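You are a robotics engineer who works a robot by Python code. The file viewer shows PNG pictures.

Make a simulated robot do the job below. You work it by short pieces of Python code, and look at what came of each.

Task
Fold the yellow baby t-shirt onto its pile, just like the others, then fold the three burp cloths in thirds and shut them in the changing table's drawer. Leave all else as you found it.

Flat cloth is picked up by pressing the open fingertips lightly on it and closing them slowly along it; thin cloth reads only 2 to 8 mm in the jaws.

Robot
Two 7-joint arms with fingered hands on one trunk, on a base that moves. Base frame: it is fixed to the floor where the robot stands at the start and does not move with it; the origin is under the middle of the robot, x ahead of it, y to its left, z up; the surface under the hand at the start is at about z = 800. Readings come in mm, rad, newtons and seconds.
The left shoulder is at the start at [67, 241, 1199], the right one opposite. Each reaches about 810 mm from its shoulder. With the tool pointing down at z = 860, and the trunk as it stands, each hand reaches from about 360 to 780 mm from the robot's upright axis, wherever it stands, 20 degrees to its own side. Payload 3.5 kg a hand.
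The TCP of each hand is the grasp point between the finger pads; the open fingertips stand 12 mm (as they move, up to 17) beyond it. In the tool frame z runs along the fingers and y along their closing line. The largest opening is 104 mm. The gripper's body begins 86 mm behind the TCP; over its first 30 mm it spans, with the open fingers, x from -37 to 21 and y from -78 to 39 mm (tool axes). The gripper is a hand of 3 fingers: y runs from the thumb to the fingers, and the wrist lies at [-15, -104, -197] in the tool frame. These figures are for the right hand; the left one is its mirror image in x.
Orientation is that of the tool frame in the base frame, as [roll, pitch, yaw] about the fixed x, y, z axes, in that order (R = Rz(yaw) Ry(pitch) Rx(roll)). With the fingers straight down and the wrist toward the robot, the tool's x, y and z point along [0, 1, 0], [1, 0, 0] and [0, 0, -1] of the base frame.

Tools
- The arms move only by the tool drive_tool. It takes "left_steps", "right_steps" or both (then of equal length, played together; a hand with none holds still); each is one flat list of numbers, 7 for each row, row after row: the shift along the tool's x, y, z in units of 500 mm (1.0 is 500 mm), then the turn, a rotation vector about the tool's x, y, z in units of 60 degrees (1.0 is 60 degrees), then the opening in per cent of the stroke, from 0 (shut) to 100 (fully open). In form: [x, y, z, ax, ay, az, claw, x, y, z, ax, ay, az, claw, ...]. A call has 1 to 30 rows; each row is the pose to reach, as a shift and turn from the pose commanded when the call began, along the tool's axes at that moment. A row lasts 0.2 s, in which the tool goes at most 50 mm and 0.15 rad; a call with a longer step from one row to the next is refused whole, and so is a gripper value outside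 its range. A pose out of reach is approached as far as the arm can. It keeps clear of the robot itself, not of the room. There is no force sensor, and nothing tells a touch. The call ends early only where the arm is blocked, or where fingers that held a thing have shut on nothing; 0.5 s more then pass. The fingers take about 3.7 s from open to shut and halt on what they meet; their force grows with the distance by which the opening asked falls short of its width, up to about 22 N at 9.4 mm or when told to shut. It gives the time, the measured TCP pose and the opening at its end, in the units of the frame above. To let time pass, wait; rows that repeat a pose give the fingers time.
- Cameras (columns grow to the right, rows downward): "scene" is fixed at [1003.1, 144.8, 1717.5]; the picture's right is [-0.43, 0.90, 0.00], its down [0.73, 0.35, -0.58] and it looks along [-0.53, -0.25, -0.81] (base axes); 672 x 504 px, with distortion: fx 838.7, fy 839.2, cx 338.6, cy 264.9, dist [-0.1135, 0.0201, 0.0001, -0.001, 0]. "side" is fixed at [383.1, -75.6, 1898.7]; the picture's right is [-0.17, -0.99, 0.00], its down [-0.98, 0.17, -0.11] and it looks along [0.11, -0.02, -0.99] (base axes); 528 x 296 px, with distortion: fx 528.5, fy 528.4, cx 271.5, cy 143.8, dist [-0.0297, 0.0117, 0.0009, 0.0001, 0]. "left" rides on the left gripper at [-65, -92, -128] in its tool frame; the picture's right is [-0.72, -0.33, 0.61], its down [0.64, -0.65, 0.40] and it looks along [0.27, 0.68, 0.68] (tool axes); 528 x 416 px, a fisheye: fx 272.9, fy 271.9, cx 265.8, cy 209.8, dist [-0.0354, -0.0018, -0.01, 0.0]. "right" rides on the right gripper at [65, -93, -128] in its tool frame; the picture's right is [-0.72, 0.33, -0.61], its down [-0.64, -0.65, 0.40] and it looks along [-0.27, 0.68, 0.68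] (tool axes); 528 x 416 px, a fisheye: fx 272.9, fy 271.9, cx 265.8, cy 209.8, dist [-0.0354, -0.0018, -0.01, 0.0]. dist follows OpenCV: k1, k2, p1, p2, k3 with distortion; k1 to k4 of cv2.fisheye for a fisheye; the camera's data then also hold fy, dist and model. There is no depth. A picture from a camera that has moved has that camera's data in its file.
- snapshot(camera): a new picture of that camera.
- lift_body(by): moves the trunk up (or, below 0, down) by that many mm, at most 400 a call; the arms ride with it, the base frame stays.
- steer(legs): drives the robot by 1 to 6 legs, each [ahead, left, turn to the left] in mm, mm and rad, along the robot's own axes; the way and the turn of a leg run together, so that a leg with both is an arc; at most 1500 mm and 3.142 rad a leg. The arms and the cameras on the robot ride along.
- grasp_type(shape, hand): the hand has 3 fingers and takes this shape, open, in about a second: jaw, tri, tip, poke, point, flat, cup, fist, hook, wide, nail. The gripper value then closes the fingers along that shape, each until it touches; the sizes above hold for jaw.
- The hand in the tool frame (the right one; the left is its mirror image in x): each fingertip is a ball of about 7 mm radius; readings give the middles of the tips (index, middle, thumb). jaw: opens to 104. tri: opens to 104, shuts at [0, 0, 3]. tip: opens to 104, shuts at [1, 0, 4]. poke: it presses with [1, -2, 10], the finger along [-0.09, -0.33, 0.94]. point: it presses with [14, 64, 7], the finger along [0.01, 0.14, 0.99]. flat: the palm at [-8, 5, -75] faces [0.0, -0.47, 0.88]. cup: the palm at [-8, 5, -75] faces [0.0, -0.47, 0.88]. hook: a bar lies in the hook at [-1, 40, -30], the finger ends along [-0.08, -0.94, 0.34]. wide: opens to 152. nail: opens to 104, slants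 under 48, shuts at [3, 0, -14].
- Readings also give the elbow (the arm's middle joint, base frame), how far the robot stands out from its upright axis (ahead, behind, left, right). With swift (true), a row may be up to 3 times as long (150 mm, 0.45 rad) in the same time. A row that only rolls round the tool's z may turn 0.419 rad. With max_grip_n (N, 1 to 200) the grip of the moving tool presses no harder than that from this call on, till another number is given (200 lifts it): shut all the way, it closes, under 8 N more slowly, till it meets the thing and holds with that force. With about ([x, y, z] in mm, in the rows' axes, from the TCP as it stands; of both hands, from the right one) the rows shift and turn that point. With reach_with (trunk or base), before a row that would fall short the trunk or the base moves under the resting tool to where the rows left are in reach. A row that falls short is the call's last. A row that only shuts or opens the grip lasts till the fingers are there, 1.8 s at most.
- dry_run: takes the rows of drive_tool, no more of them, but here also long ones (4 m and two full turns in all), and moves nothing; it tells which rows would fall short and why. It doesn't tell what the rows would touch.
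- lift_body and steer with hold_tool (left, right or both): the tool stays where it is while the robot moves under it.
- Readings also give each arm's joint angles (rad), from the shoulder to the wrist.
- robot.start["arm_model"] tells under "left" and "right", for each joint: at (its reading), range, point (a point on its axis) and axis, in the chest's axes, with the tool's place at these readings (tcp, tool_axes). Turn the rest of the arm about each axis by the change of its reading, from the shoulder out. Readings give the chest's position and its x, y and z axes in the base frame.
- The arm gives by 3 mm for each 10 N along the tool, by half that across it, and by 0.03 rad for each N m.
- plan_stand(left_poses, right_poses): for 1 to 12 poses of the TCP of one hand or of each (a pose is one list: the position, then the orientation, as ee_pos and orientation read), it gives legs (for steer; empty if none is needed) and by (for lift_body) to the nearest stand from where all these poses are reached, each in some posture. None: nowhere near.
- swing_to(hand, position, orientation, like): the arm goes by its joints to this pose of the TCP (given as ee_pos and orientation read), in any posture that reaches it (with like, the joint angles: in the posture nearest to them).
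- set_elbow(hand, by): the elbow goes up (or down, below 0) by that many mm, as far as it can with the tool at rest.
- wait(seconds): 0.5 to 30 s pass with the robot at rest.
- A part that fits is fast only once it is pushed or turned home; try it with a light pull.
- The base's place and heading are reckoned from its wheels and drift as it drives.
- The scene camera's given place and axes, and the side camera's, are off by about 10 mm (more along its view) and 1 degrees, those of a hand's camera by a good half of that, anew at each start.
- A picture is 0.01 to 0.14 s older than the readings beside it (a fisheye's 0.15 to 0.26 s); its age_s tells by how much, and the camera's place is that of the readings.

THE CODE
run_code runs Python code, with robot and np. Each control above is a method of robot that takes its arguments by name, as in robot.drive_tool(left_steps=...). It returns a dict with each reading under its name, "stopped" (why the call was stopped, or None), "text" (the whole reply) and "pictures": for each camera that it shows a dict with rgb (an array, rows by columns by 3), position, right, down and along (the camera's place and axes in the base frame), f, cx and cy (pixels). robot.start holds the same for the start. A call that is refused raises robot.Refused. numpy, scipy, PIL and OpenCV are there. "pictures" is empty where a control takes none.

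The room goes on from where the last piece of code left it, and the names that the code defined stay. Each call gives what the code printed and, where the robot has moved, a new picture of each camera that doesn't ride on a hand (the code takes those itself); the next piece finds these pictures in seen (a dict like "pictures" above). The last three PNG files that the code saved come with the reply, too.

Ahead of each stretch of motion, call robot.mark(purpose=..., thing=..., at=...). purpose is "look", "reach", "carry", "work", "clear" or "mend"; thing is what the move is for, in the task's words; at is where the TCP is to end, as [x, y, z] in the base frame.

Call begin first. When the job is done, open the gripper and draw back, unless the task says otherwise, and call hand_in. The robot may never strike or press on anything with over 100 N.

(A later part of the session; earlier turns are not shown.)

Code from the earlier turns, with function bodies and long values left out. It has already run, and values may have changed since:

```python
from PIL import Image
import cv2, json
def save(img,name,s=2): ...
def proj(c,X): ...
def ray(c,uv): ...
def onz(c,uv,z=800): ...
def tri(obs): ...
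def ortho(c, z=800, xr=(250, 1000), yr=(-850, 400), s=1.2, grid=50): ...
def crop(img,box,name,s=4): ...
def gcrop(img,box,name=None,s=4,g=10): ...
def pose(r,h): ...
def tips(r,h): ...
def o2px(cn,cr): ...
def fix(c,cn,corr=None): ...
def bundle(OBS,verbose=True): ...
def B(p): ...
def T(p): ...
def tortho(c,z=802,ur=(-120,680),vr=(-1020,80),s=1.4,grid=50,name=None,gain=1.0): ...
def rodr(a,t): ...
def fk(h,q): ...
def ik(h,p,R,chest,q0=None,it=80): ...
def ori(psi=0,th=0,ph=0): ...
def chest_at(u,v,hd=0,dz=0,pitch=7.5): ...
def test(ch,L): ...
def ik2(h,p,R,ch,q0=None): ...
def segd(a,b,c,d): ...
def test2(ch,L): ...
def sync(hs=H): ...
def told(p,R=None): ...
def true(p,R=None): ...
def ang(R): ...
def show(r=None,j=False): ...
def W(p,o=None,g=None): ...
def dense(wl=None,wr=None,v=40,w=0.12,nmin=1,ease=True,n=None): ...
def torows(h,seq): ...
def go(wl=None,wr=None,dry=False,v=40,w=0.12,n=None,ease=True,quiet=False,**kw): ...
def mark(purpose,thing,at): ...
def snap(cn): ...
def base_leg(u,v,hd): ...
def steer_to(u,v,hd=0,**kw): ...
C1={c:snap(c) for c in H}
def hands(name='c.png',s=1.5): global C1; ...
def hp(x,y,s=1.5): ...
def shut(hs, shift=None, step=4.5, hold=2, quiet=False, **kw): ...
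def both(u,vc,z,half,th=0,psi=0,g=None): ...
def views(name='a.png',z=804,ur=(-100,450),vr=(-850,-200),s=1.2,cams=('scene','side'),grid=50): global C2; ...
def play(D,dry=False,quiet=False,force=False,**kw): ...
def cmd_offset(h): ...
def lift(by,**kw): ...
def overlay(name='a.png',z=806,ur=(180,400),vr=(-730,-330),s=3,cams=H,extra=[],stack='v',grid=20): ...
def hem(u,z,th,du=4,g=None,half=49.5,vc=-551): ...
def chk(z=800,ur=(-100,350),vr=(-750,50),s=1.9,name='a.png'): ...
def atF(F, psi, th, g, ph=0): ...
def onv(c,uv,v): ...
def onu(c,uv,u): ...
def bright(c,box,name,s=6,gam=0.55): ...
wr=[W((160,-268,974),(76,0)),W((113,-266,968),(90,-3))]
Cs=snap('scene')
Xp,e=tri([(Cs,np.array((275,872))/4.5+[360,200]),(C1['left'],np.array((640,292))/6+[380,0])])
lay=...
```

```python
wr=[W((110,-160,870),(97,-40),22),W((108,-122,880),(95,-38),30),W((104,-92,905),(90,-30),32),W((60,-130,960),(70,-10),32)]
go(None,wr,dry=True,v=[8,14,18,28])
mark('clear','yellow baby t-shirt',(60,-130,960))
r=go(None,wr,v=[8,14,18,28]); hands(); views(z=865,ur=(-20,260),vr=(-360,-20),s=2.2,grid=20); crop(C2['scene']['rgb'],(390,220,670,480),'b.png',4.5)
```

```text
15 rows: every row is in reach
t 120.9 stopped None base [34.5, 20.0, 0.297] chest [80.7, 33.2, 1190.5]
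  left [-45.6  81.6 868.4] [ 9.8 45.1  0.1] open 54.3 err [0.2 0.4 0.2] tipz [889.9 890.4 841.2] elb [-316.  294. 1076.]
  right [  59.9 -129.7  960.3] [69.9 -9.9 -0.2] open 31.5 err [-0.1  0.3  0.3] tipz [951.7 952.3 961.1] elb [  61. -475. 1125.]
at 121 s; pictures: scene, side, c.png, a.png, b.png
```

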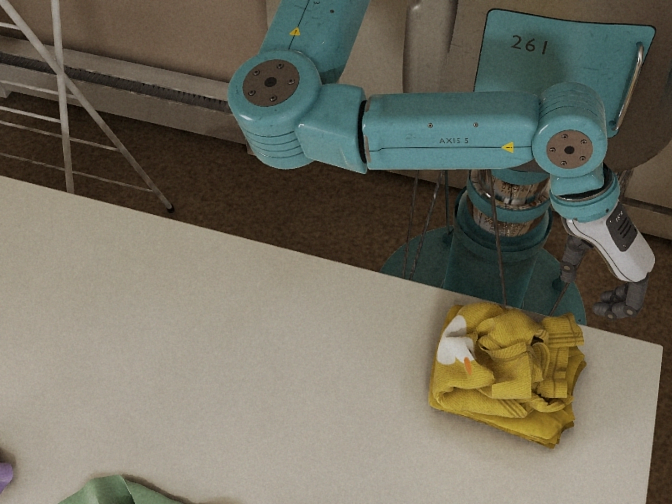

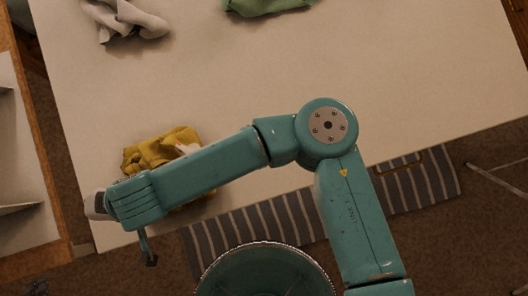

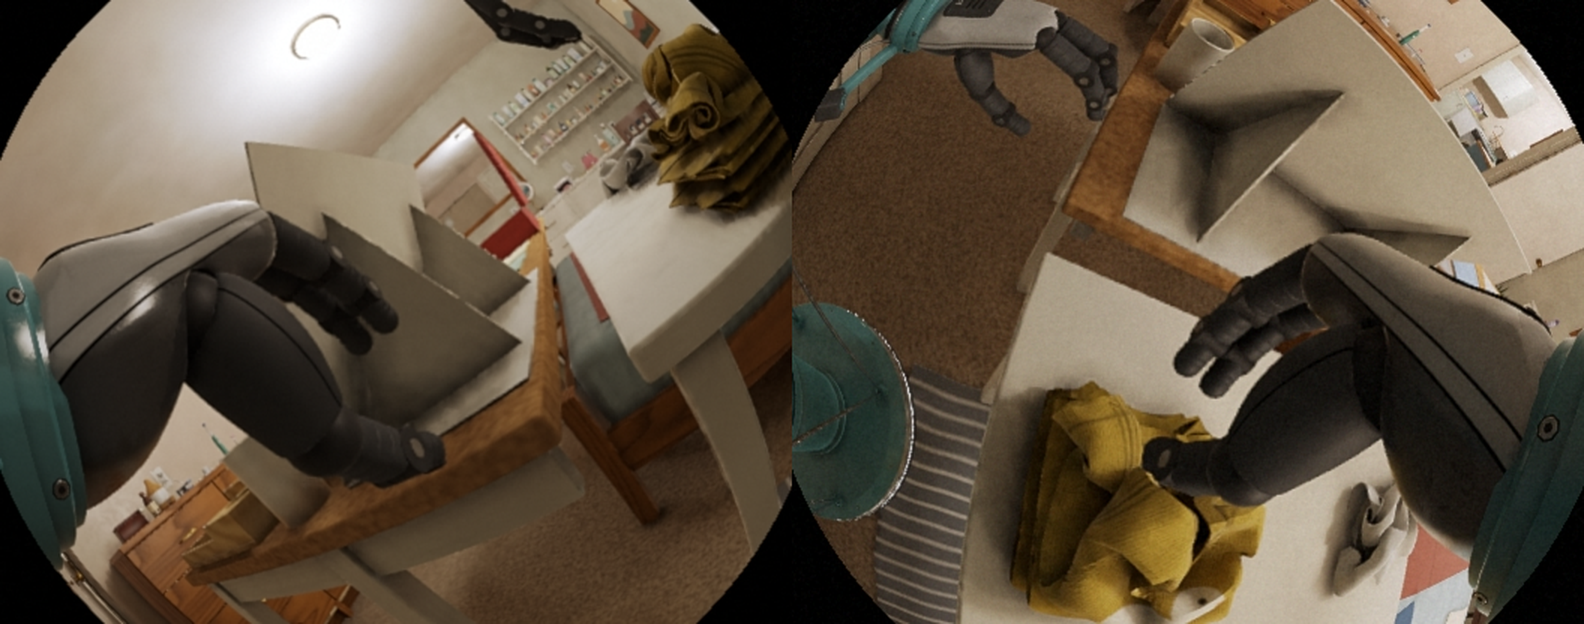

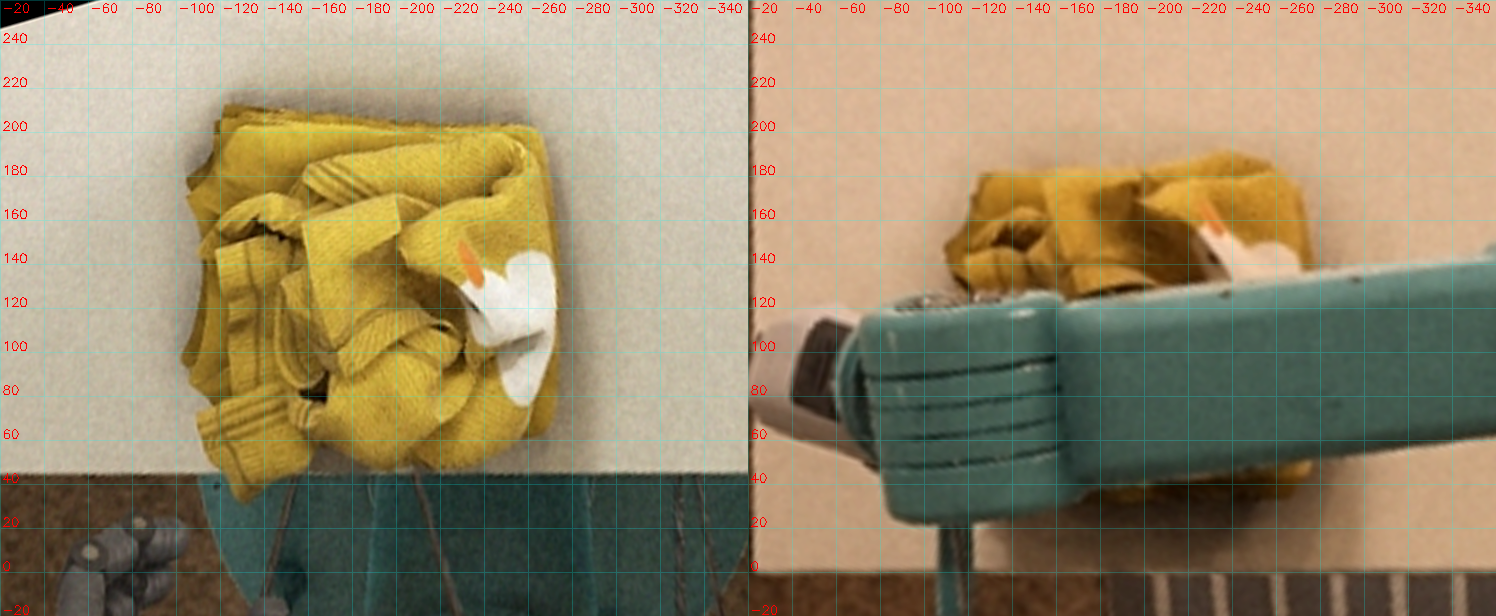

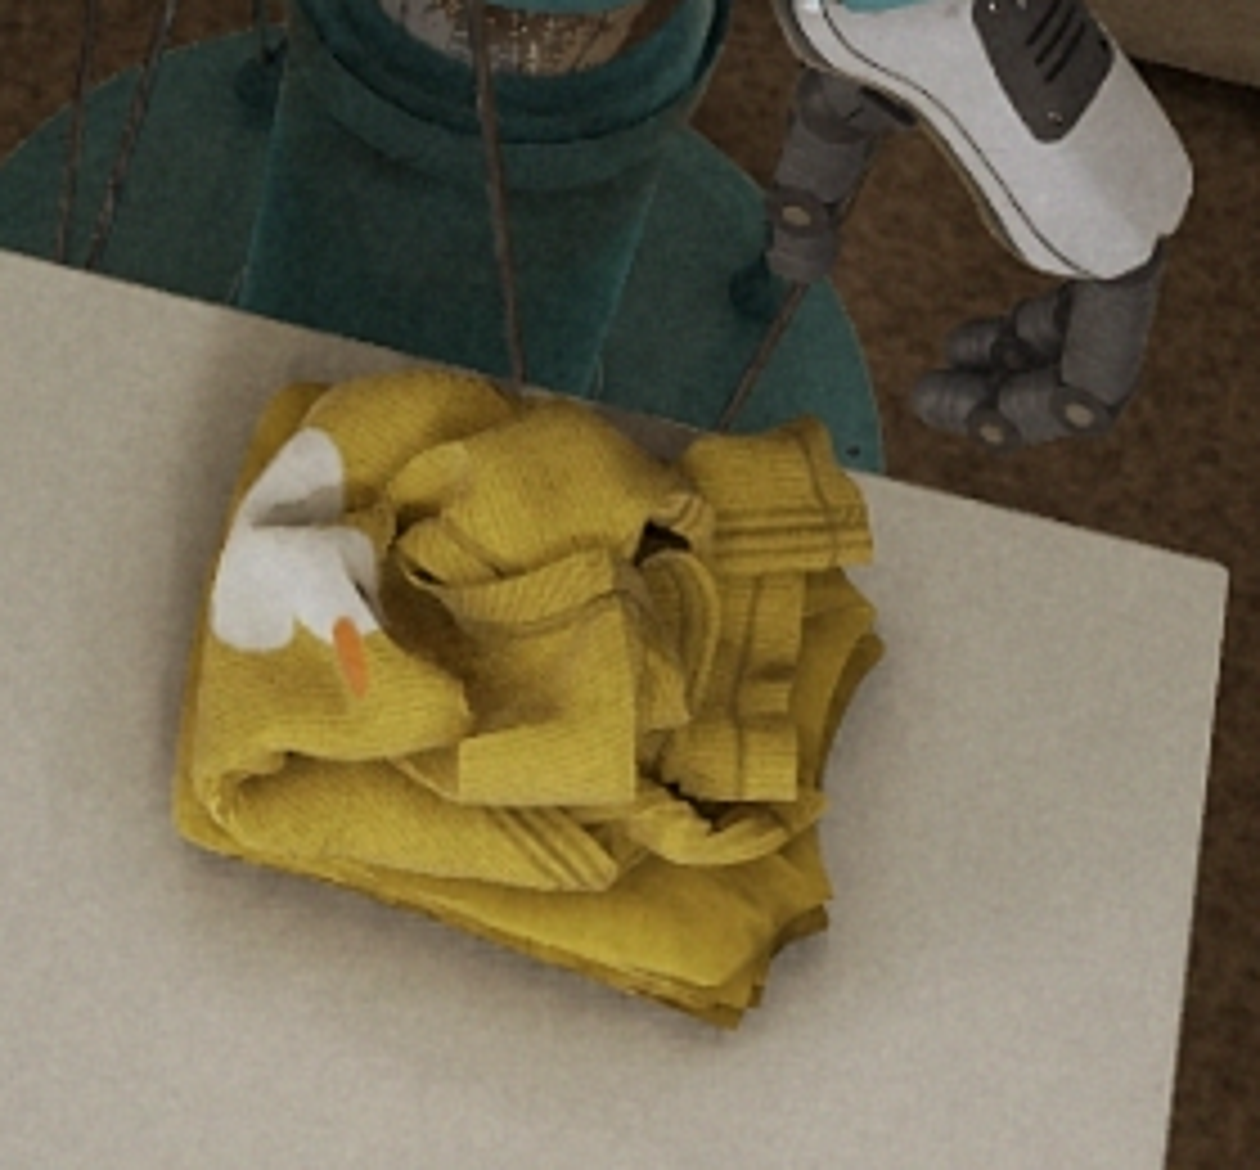

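```python
Cprev=C1['right']; Lprev=C1['left']
mark('look','yellow baby t-shirt',(195,-150,940))
r=go(None,[W((130,-140,960),(75,-4),32),W((195,-150,940),(80,0),32)],v=30); hands()
tortho(C1['right'],z=880,ur=(10,220),vr=(-310,-70),s=5.5,grid=20,name='a.png',gain=1.25)
Cs=snap('scene'); tortho(Cs,z=880,ur=(10,220),vr=(-310,-70),s=5.5,grid=20,name='b.png',gain=1.25);
```

```text
t 122.7 stopped None base [34.5, 20.0, 0.297] chest [80.7, 33.0, 1190.6]
  left [-45.7  81.4 868.5] [ 9.8 45.1  0.1] open 54.3 err [0.1 0.2 0.3] tipz [890.  890.5 841.3] elb [-316.  294. 1076.]
  right [ 195.1 -150.3  940.3] [80.   0.1  0. ] open 31.5 err [ 0.1 -0.3  0.3] tipz [935.7 936.1 936.9] elb [  54. -497. 1105.]
at 123 s; pictures: scene, side, c.png, a.png, b.png
```

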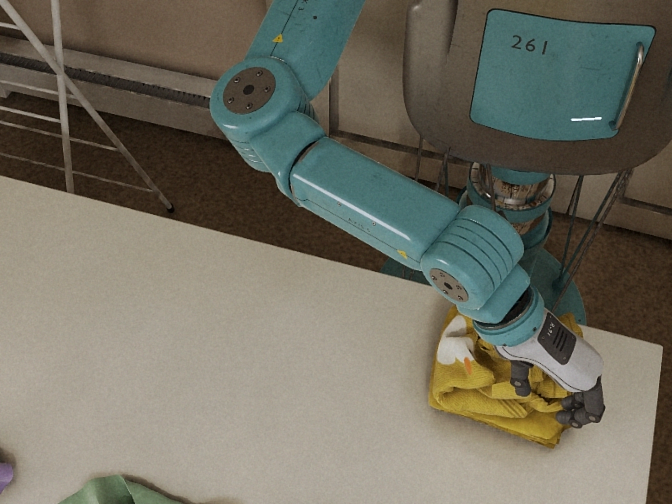

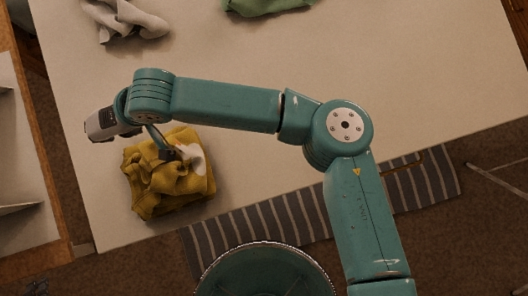

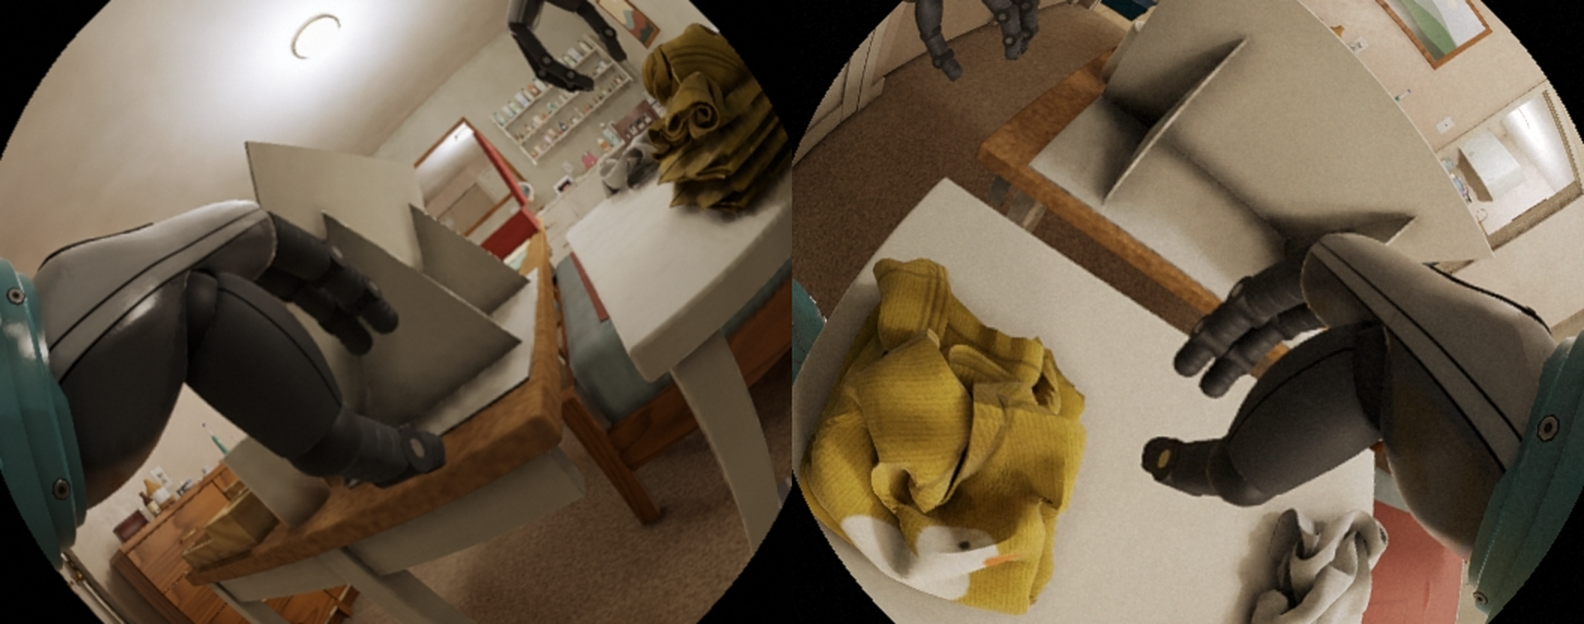

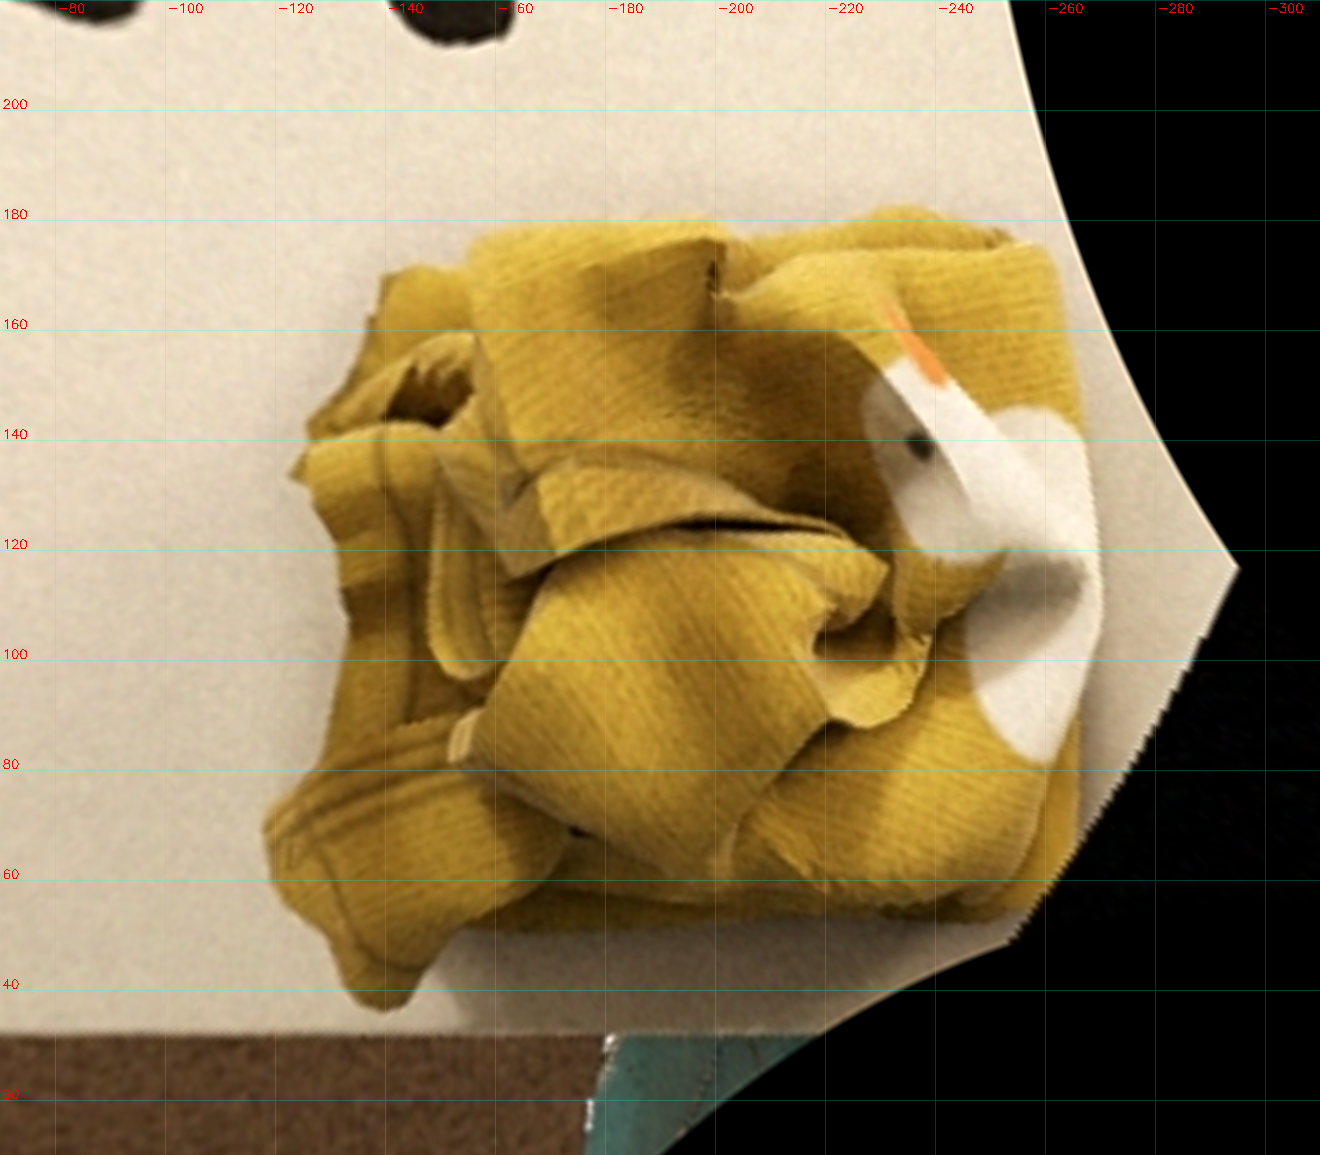

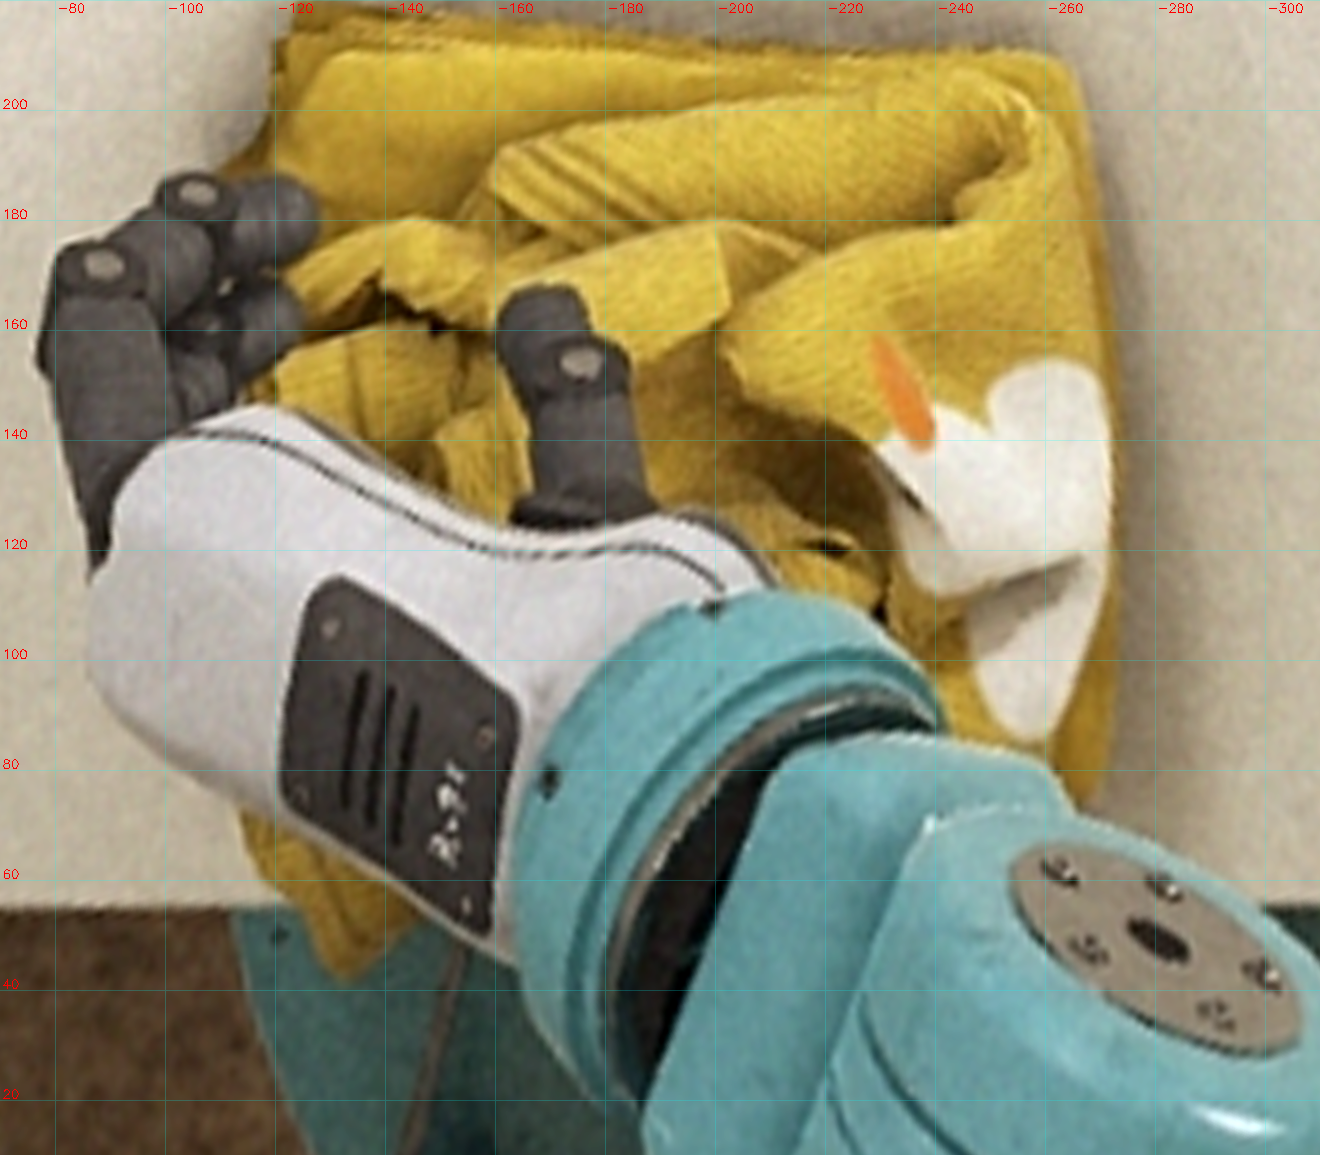

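```python
def epi(c1,uvs,others,zr=(840,925),dz=10,s=6,name='a.png',pad=28,gam=0.8):
    uvs=np.array(uvs,float); cols=[(255,0,0),(0,0,255),(0,200,0),(255,0,255),(0,220,220),(255,128,0)]
    zs=np.arange(zr[0],zr[1]+1,dz); P3=np.array([onz(c1,uvs,z) for z in zs])
    ims=[]
    for c in [c1]+others:
        q=proj(c,P3); lo=np.maximum(q.reshape(-1,2).min(0)-pad,0).astype(int); hi=np.minimum(q.reshape(-1,2).max(0)+pad,c['rgb'].shape[1::-1]).astype(int)
        ss=min(s*1.6,760/max(hi-lo))
        im=(255*(c['rgb']/255.)**gam).astype(np.uint8)[lo[1]:hi[1],lo[0]:hi[0]]; im=cv2.resize(im,None,fx=ss,fy=ss,interpolation=cv2.INTER_CUBIC)
        for j in range(len(uvs)):
            for i,z in enumerate(zs):
                p=((q[i,j]-lo+.5)*ss).astype(int); cv2.circle(im,tuple(map(int,p)),2,cols[j%6],-1)
                if c is not c1 and i%2==0: cv2.putText(im,str(z%100),(int(p[0])+3,int(p[1])+3),0,0.33,cols[j%6],1)
        cv=np.zeros((770,770,3),np.uint8); cv[:im.shape[0],:im.shape[1]]=im[:770,:770]; ims.append(cv)
    if len(ims)==3: ims.append(np.zeros_like(ims[0]))
    out=np.hstack(ims) if len(ims)<=2 else np.vstack([np.hstack(ims[:2]),np.hstack(ims[2:4])])
    Image.fromarray(out).save(name)
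def o2p(c,cr,z,ur,vr,s): return proj(c,B([ur[1]-cr[1]/s,vr[1]-cr[0]/s,z]))
pts=[o2p(C1['right'],cr,880,(10,220),(-310,-70),5.5) for cr in [(556,553),(510,577),(888,568),(470,728),(722,240),(470,240)]]
epi(C1['right'],pts,[C2['scene'],Cprev,snap('side')])
```

```text
at 123 s; pictures: a.png
```

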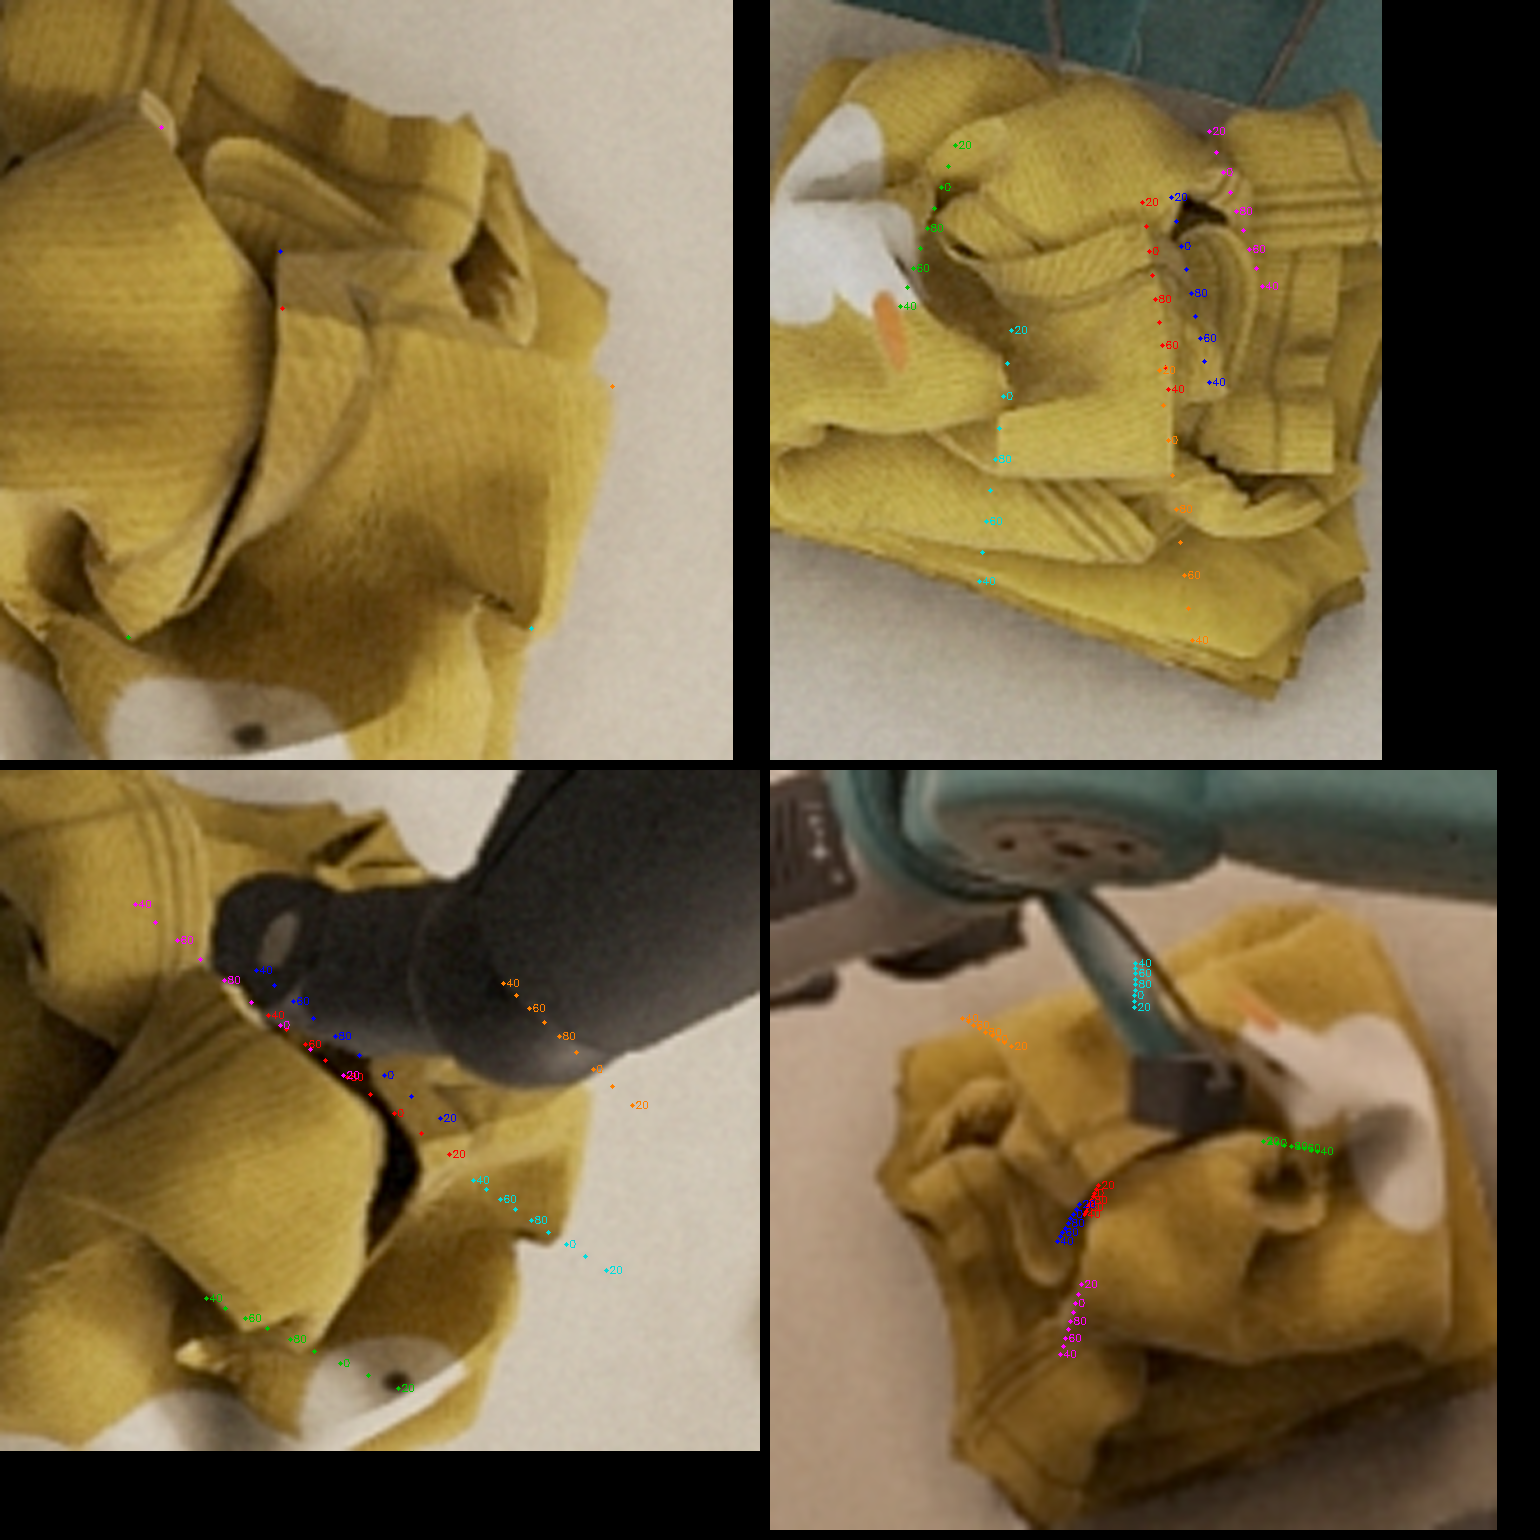

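```python
print(np.round(T(onz(C1['right'],pts[0],910))),np.round(T(onz(C1['right'],pts[5],891))))
mark('mend','yellow baby t-shirt',(133,-168,892))
r=go(None,[W((160,-158,938),(86,-12),38),W((134,-166,925),(90,-22),40),W((133,-169,893),(90,-22),40)],v=[25,20,10]); hands()
crop(snap('scene')['rgb'],(390,220,670,480),'b.png',4.5); bright(C1['right'],(60,130,400,416),'a.png',4,0.8)
```

```text
[[ 118. -180.  910.]] [[ 173. -159.  891.]]
t 124.6 stopped None base [34.5, 20.0, 0.297] chest [80.5, 33.1, 1191.4]
  left [-45.6  81.5 868.4] [ 9.8 45.1  0.1] open 54.3 err [0.2 0.3 0.2] tipz [889.9 890.4 841.2] elb [-316.  293. 1076.]
  right [ 133.1 -168.6  893. ] [ 89.9 -21.7  -0.1] open 38.4 err [0.1 0.4 0. ] tipz [879.2 879.1 900.2] elb [  58. -457. 1114.]
at 125 s; pictures: scene, side, c.png, b.png, a.png
```

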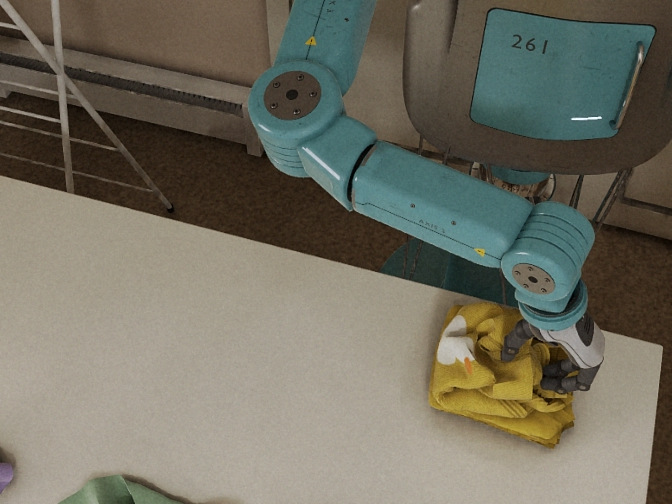

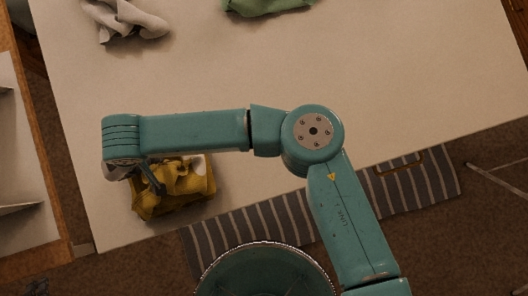

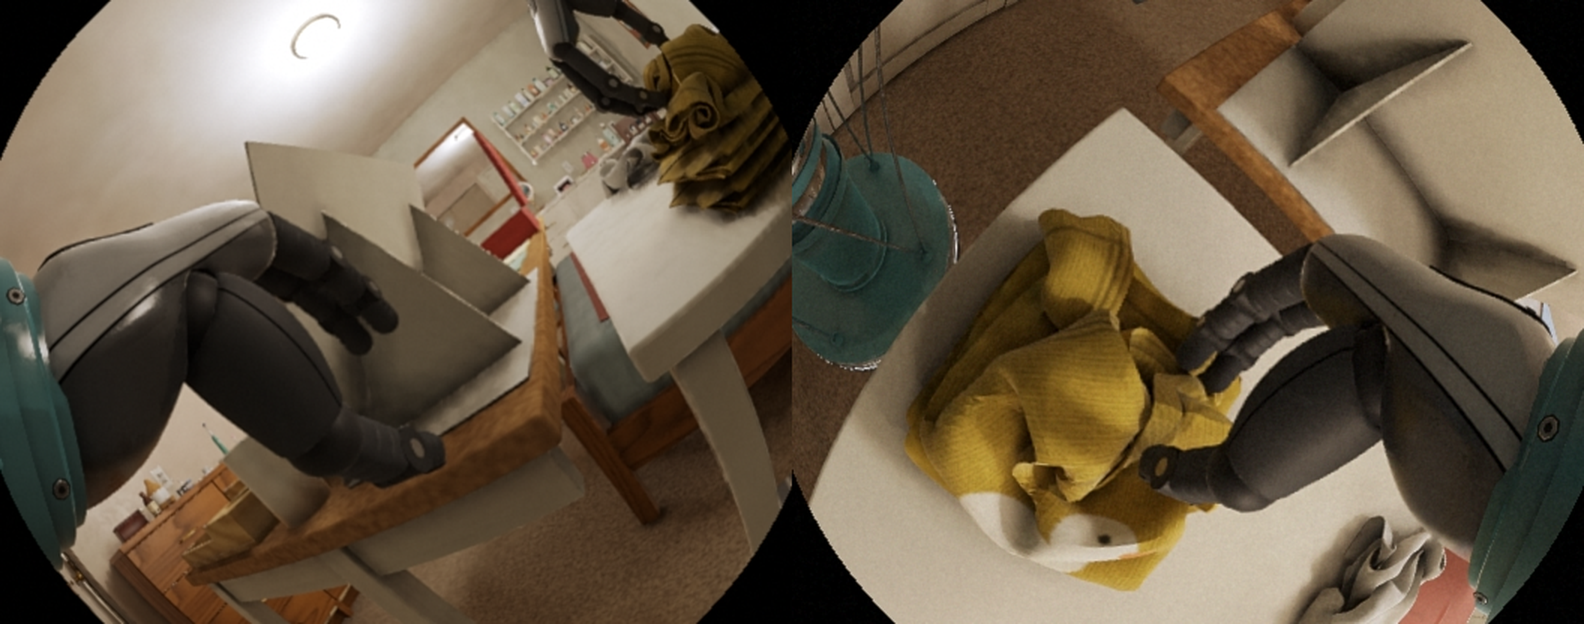

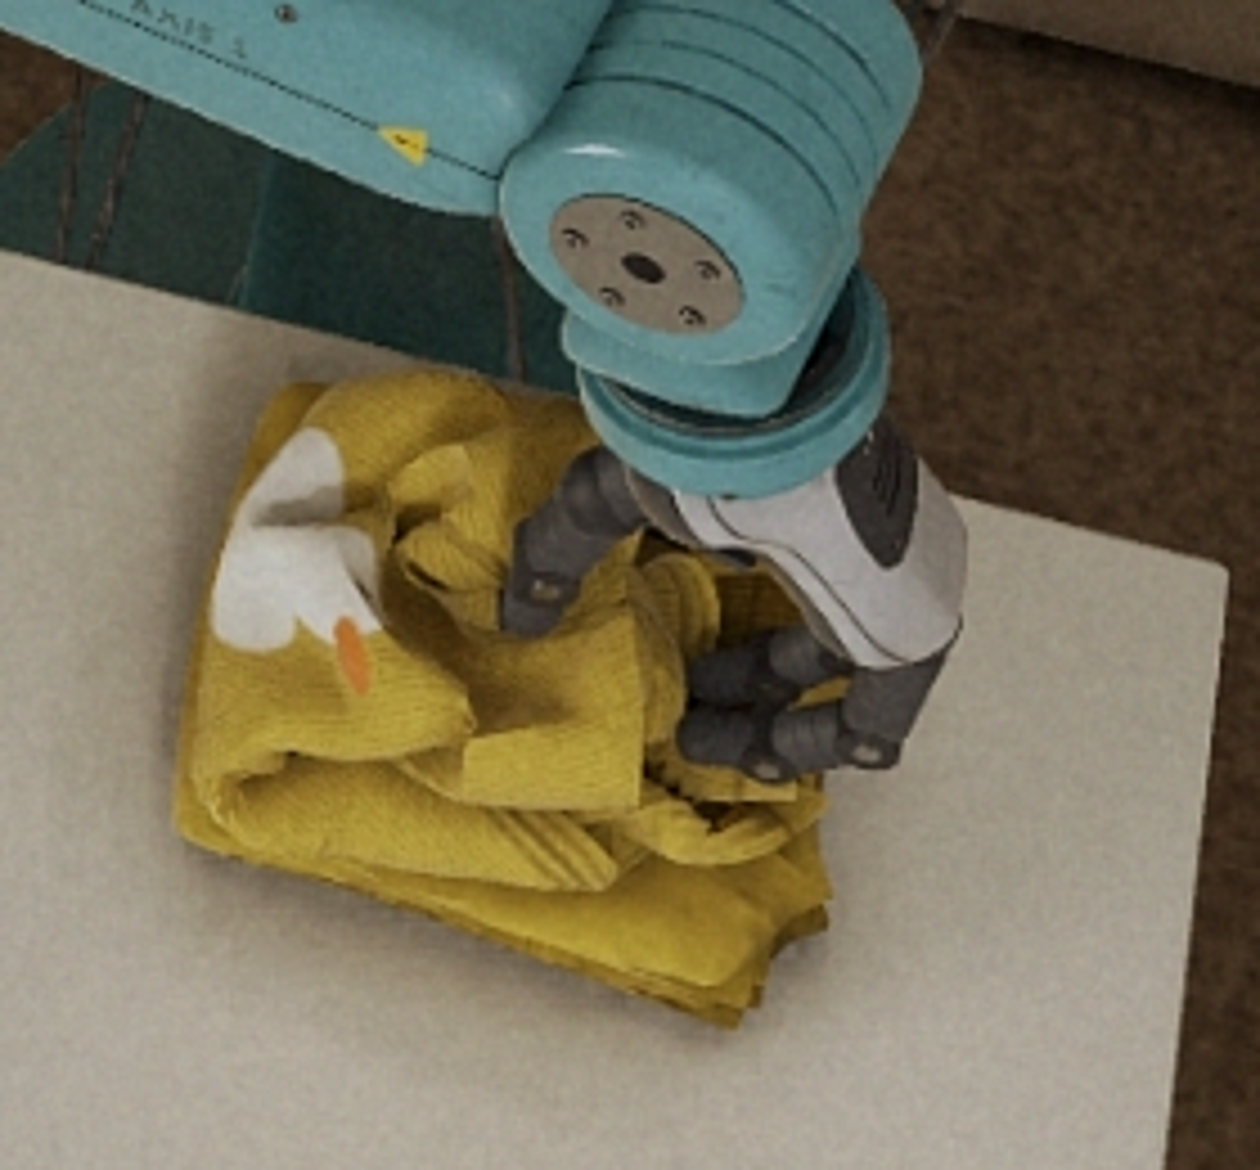

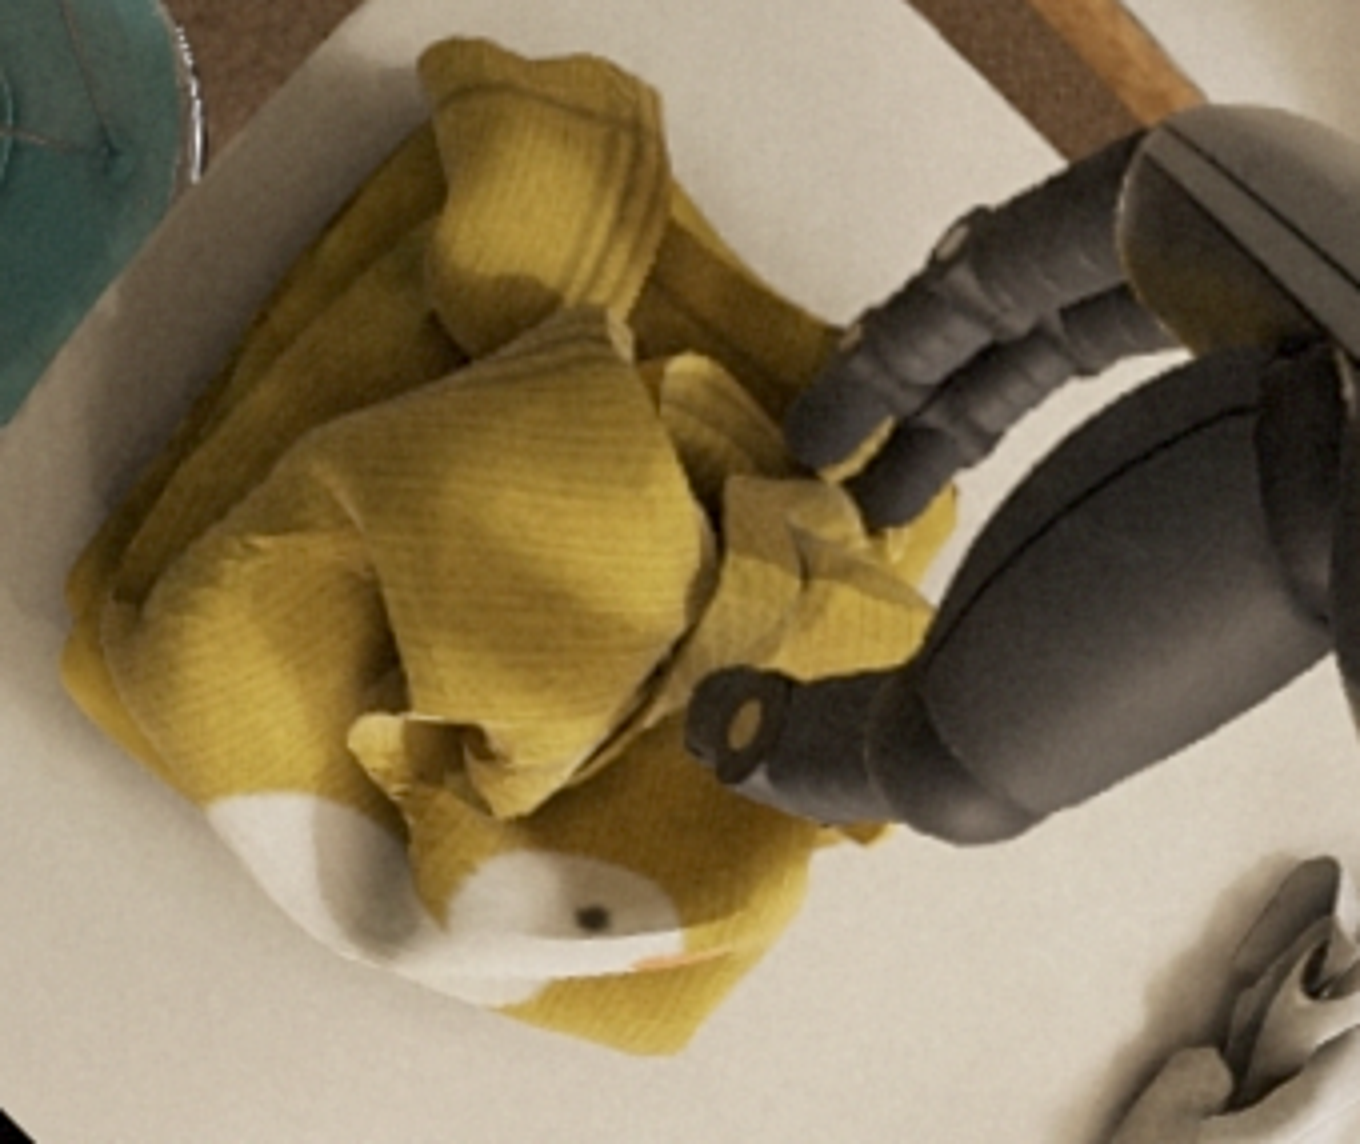

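```python
r=shut(['right'],shift={'right':(0,2,2)})
r=go(None,[W((140,-152,915),(90,-24)),W((155,-125,915),(90,-28)),W((160,-112,895),(90,-32))],v=12,w=0.07); hands()
crop(snap('scene')['rgb'],(390,220,670,480),'b.png',4.5); bright(C1['right'],(60,130,400,416),'a.png',4,0.8)
```

```text
t 127.1 stopped None base [34.5, 20.0, 0.297] chest [80.5, 33.0, 1191.4]
  left [-45.6  81.4 868.4] [ 9.8 45.1  0.1] open 54.3 err [0.2 0.2 0.2] tipz [889.9 890.4 841.2] elb [-316.  293. 1076.]
  right [ 133.5 -166.5  895.2] [ 89.9 -21.7  -0.1] open 8.3 err [0.5 0.5 0.2] tipz [889.7 890.  896.7] elb [  57. -455. 1115.]
t 129.1 stopped None base [34.5, 20.1, 0.297] chest [80.5, 33.1, 1191.4]
  left [-45.7  81.4 868.4] [ 9.8 45.1  0.1] open 54.3 err [0.1 0.2 0.2] tipz [889.9 890.4 841.2] elb [-316.  293. 1076.]
  right [ 159.8 -112.2  895.2] [ 89.8 -32.2   0.1] open 3.7 err [-0.2 -0.2  0.2] tipz [887.3 889.1 896.1] elb [  34. -337. 1135.]
at 129 s; pictures: scene, side, c.png, b.png, a.png
```

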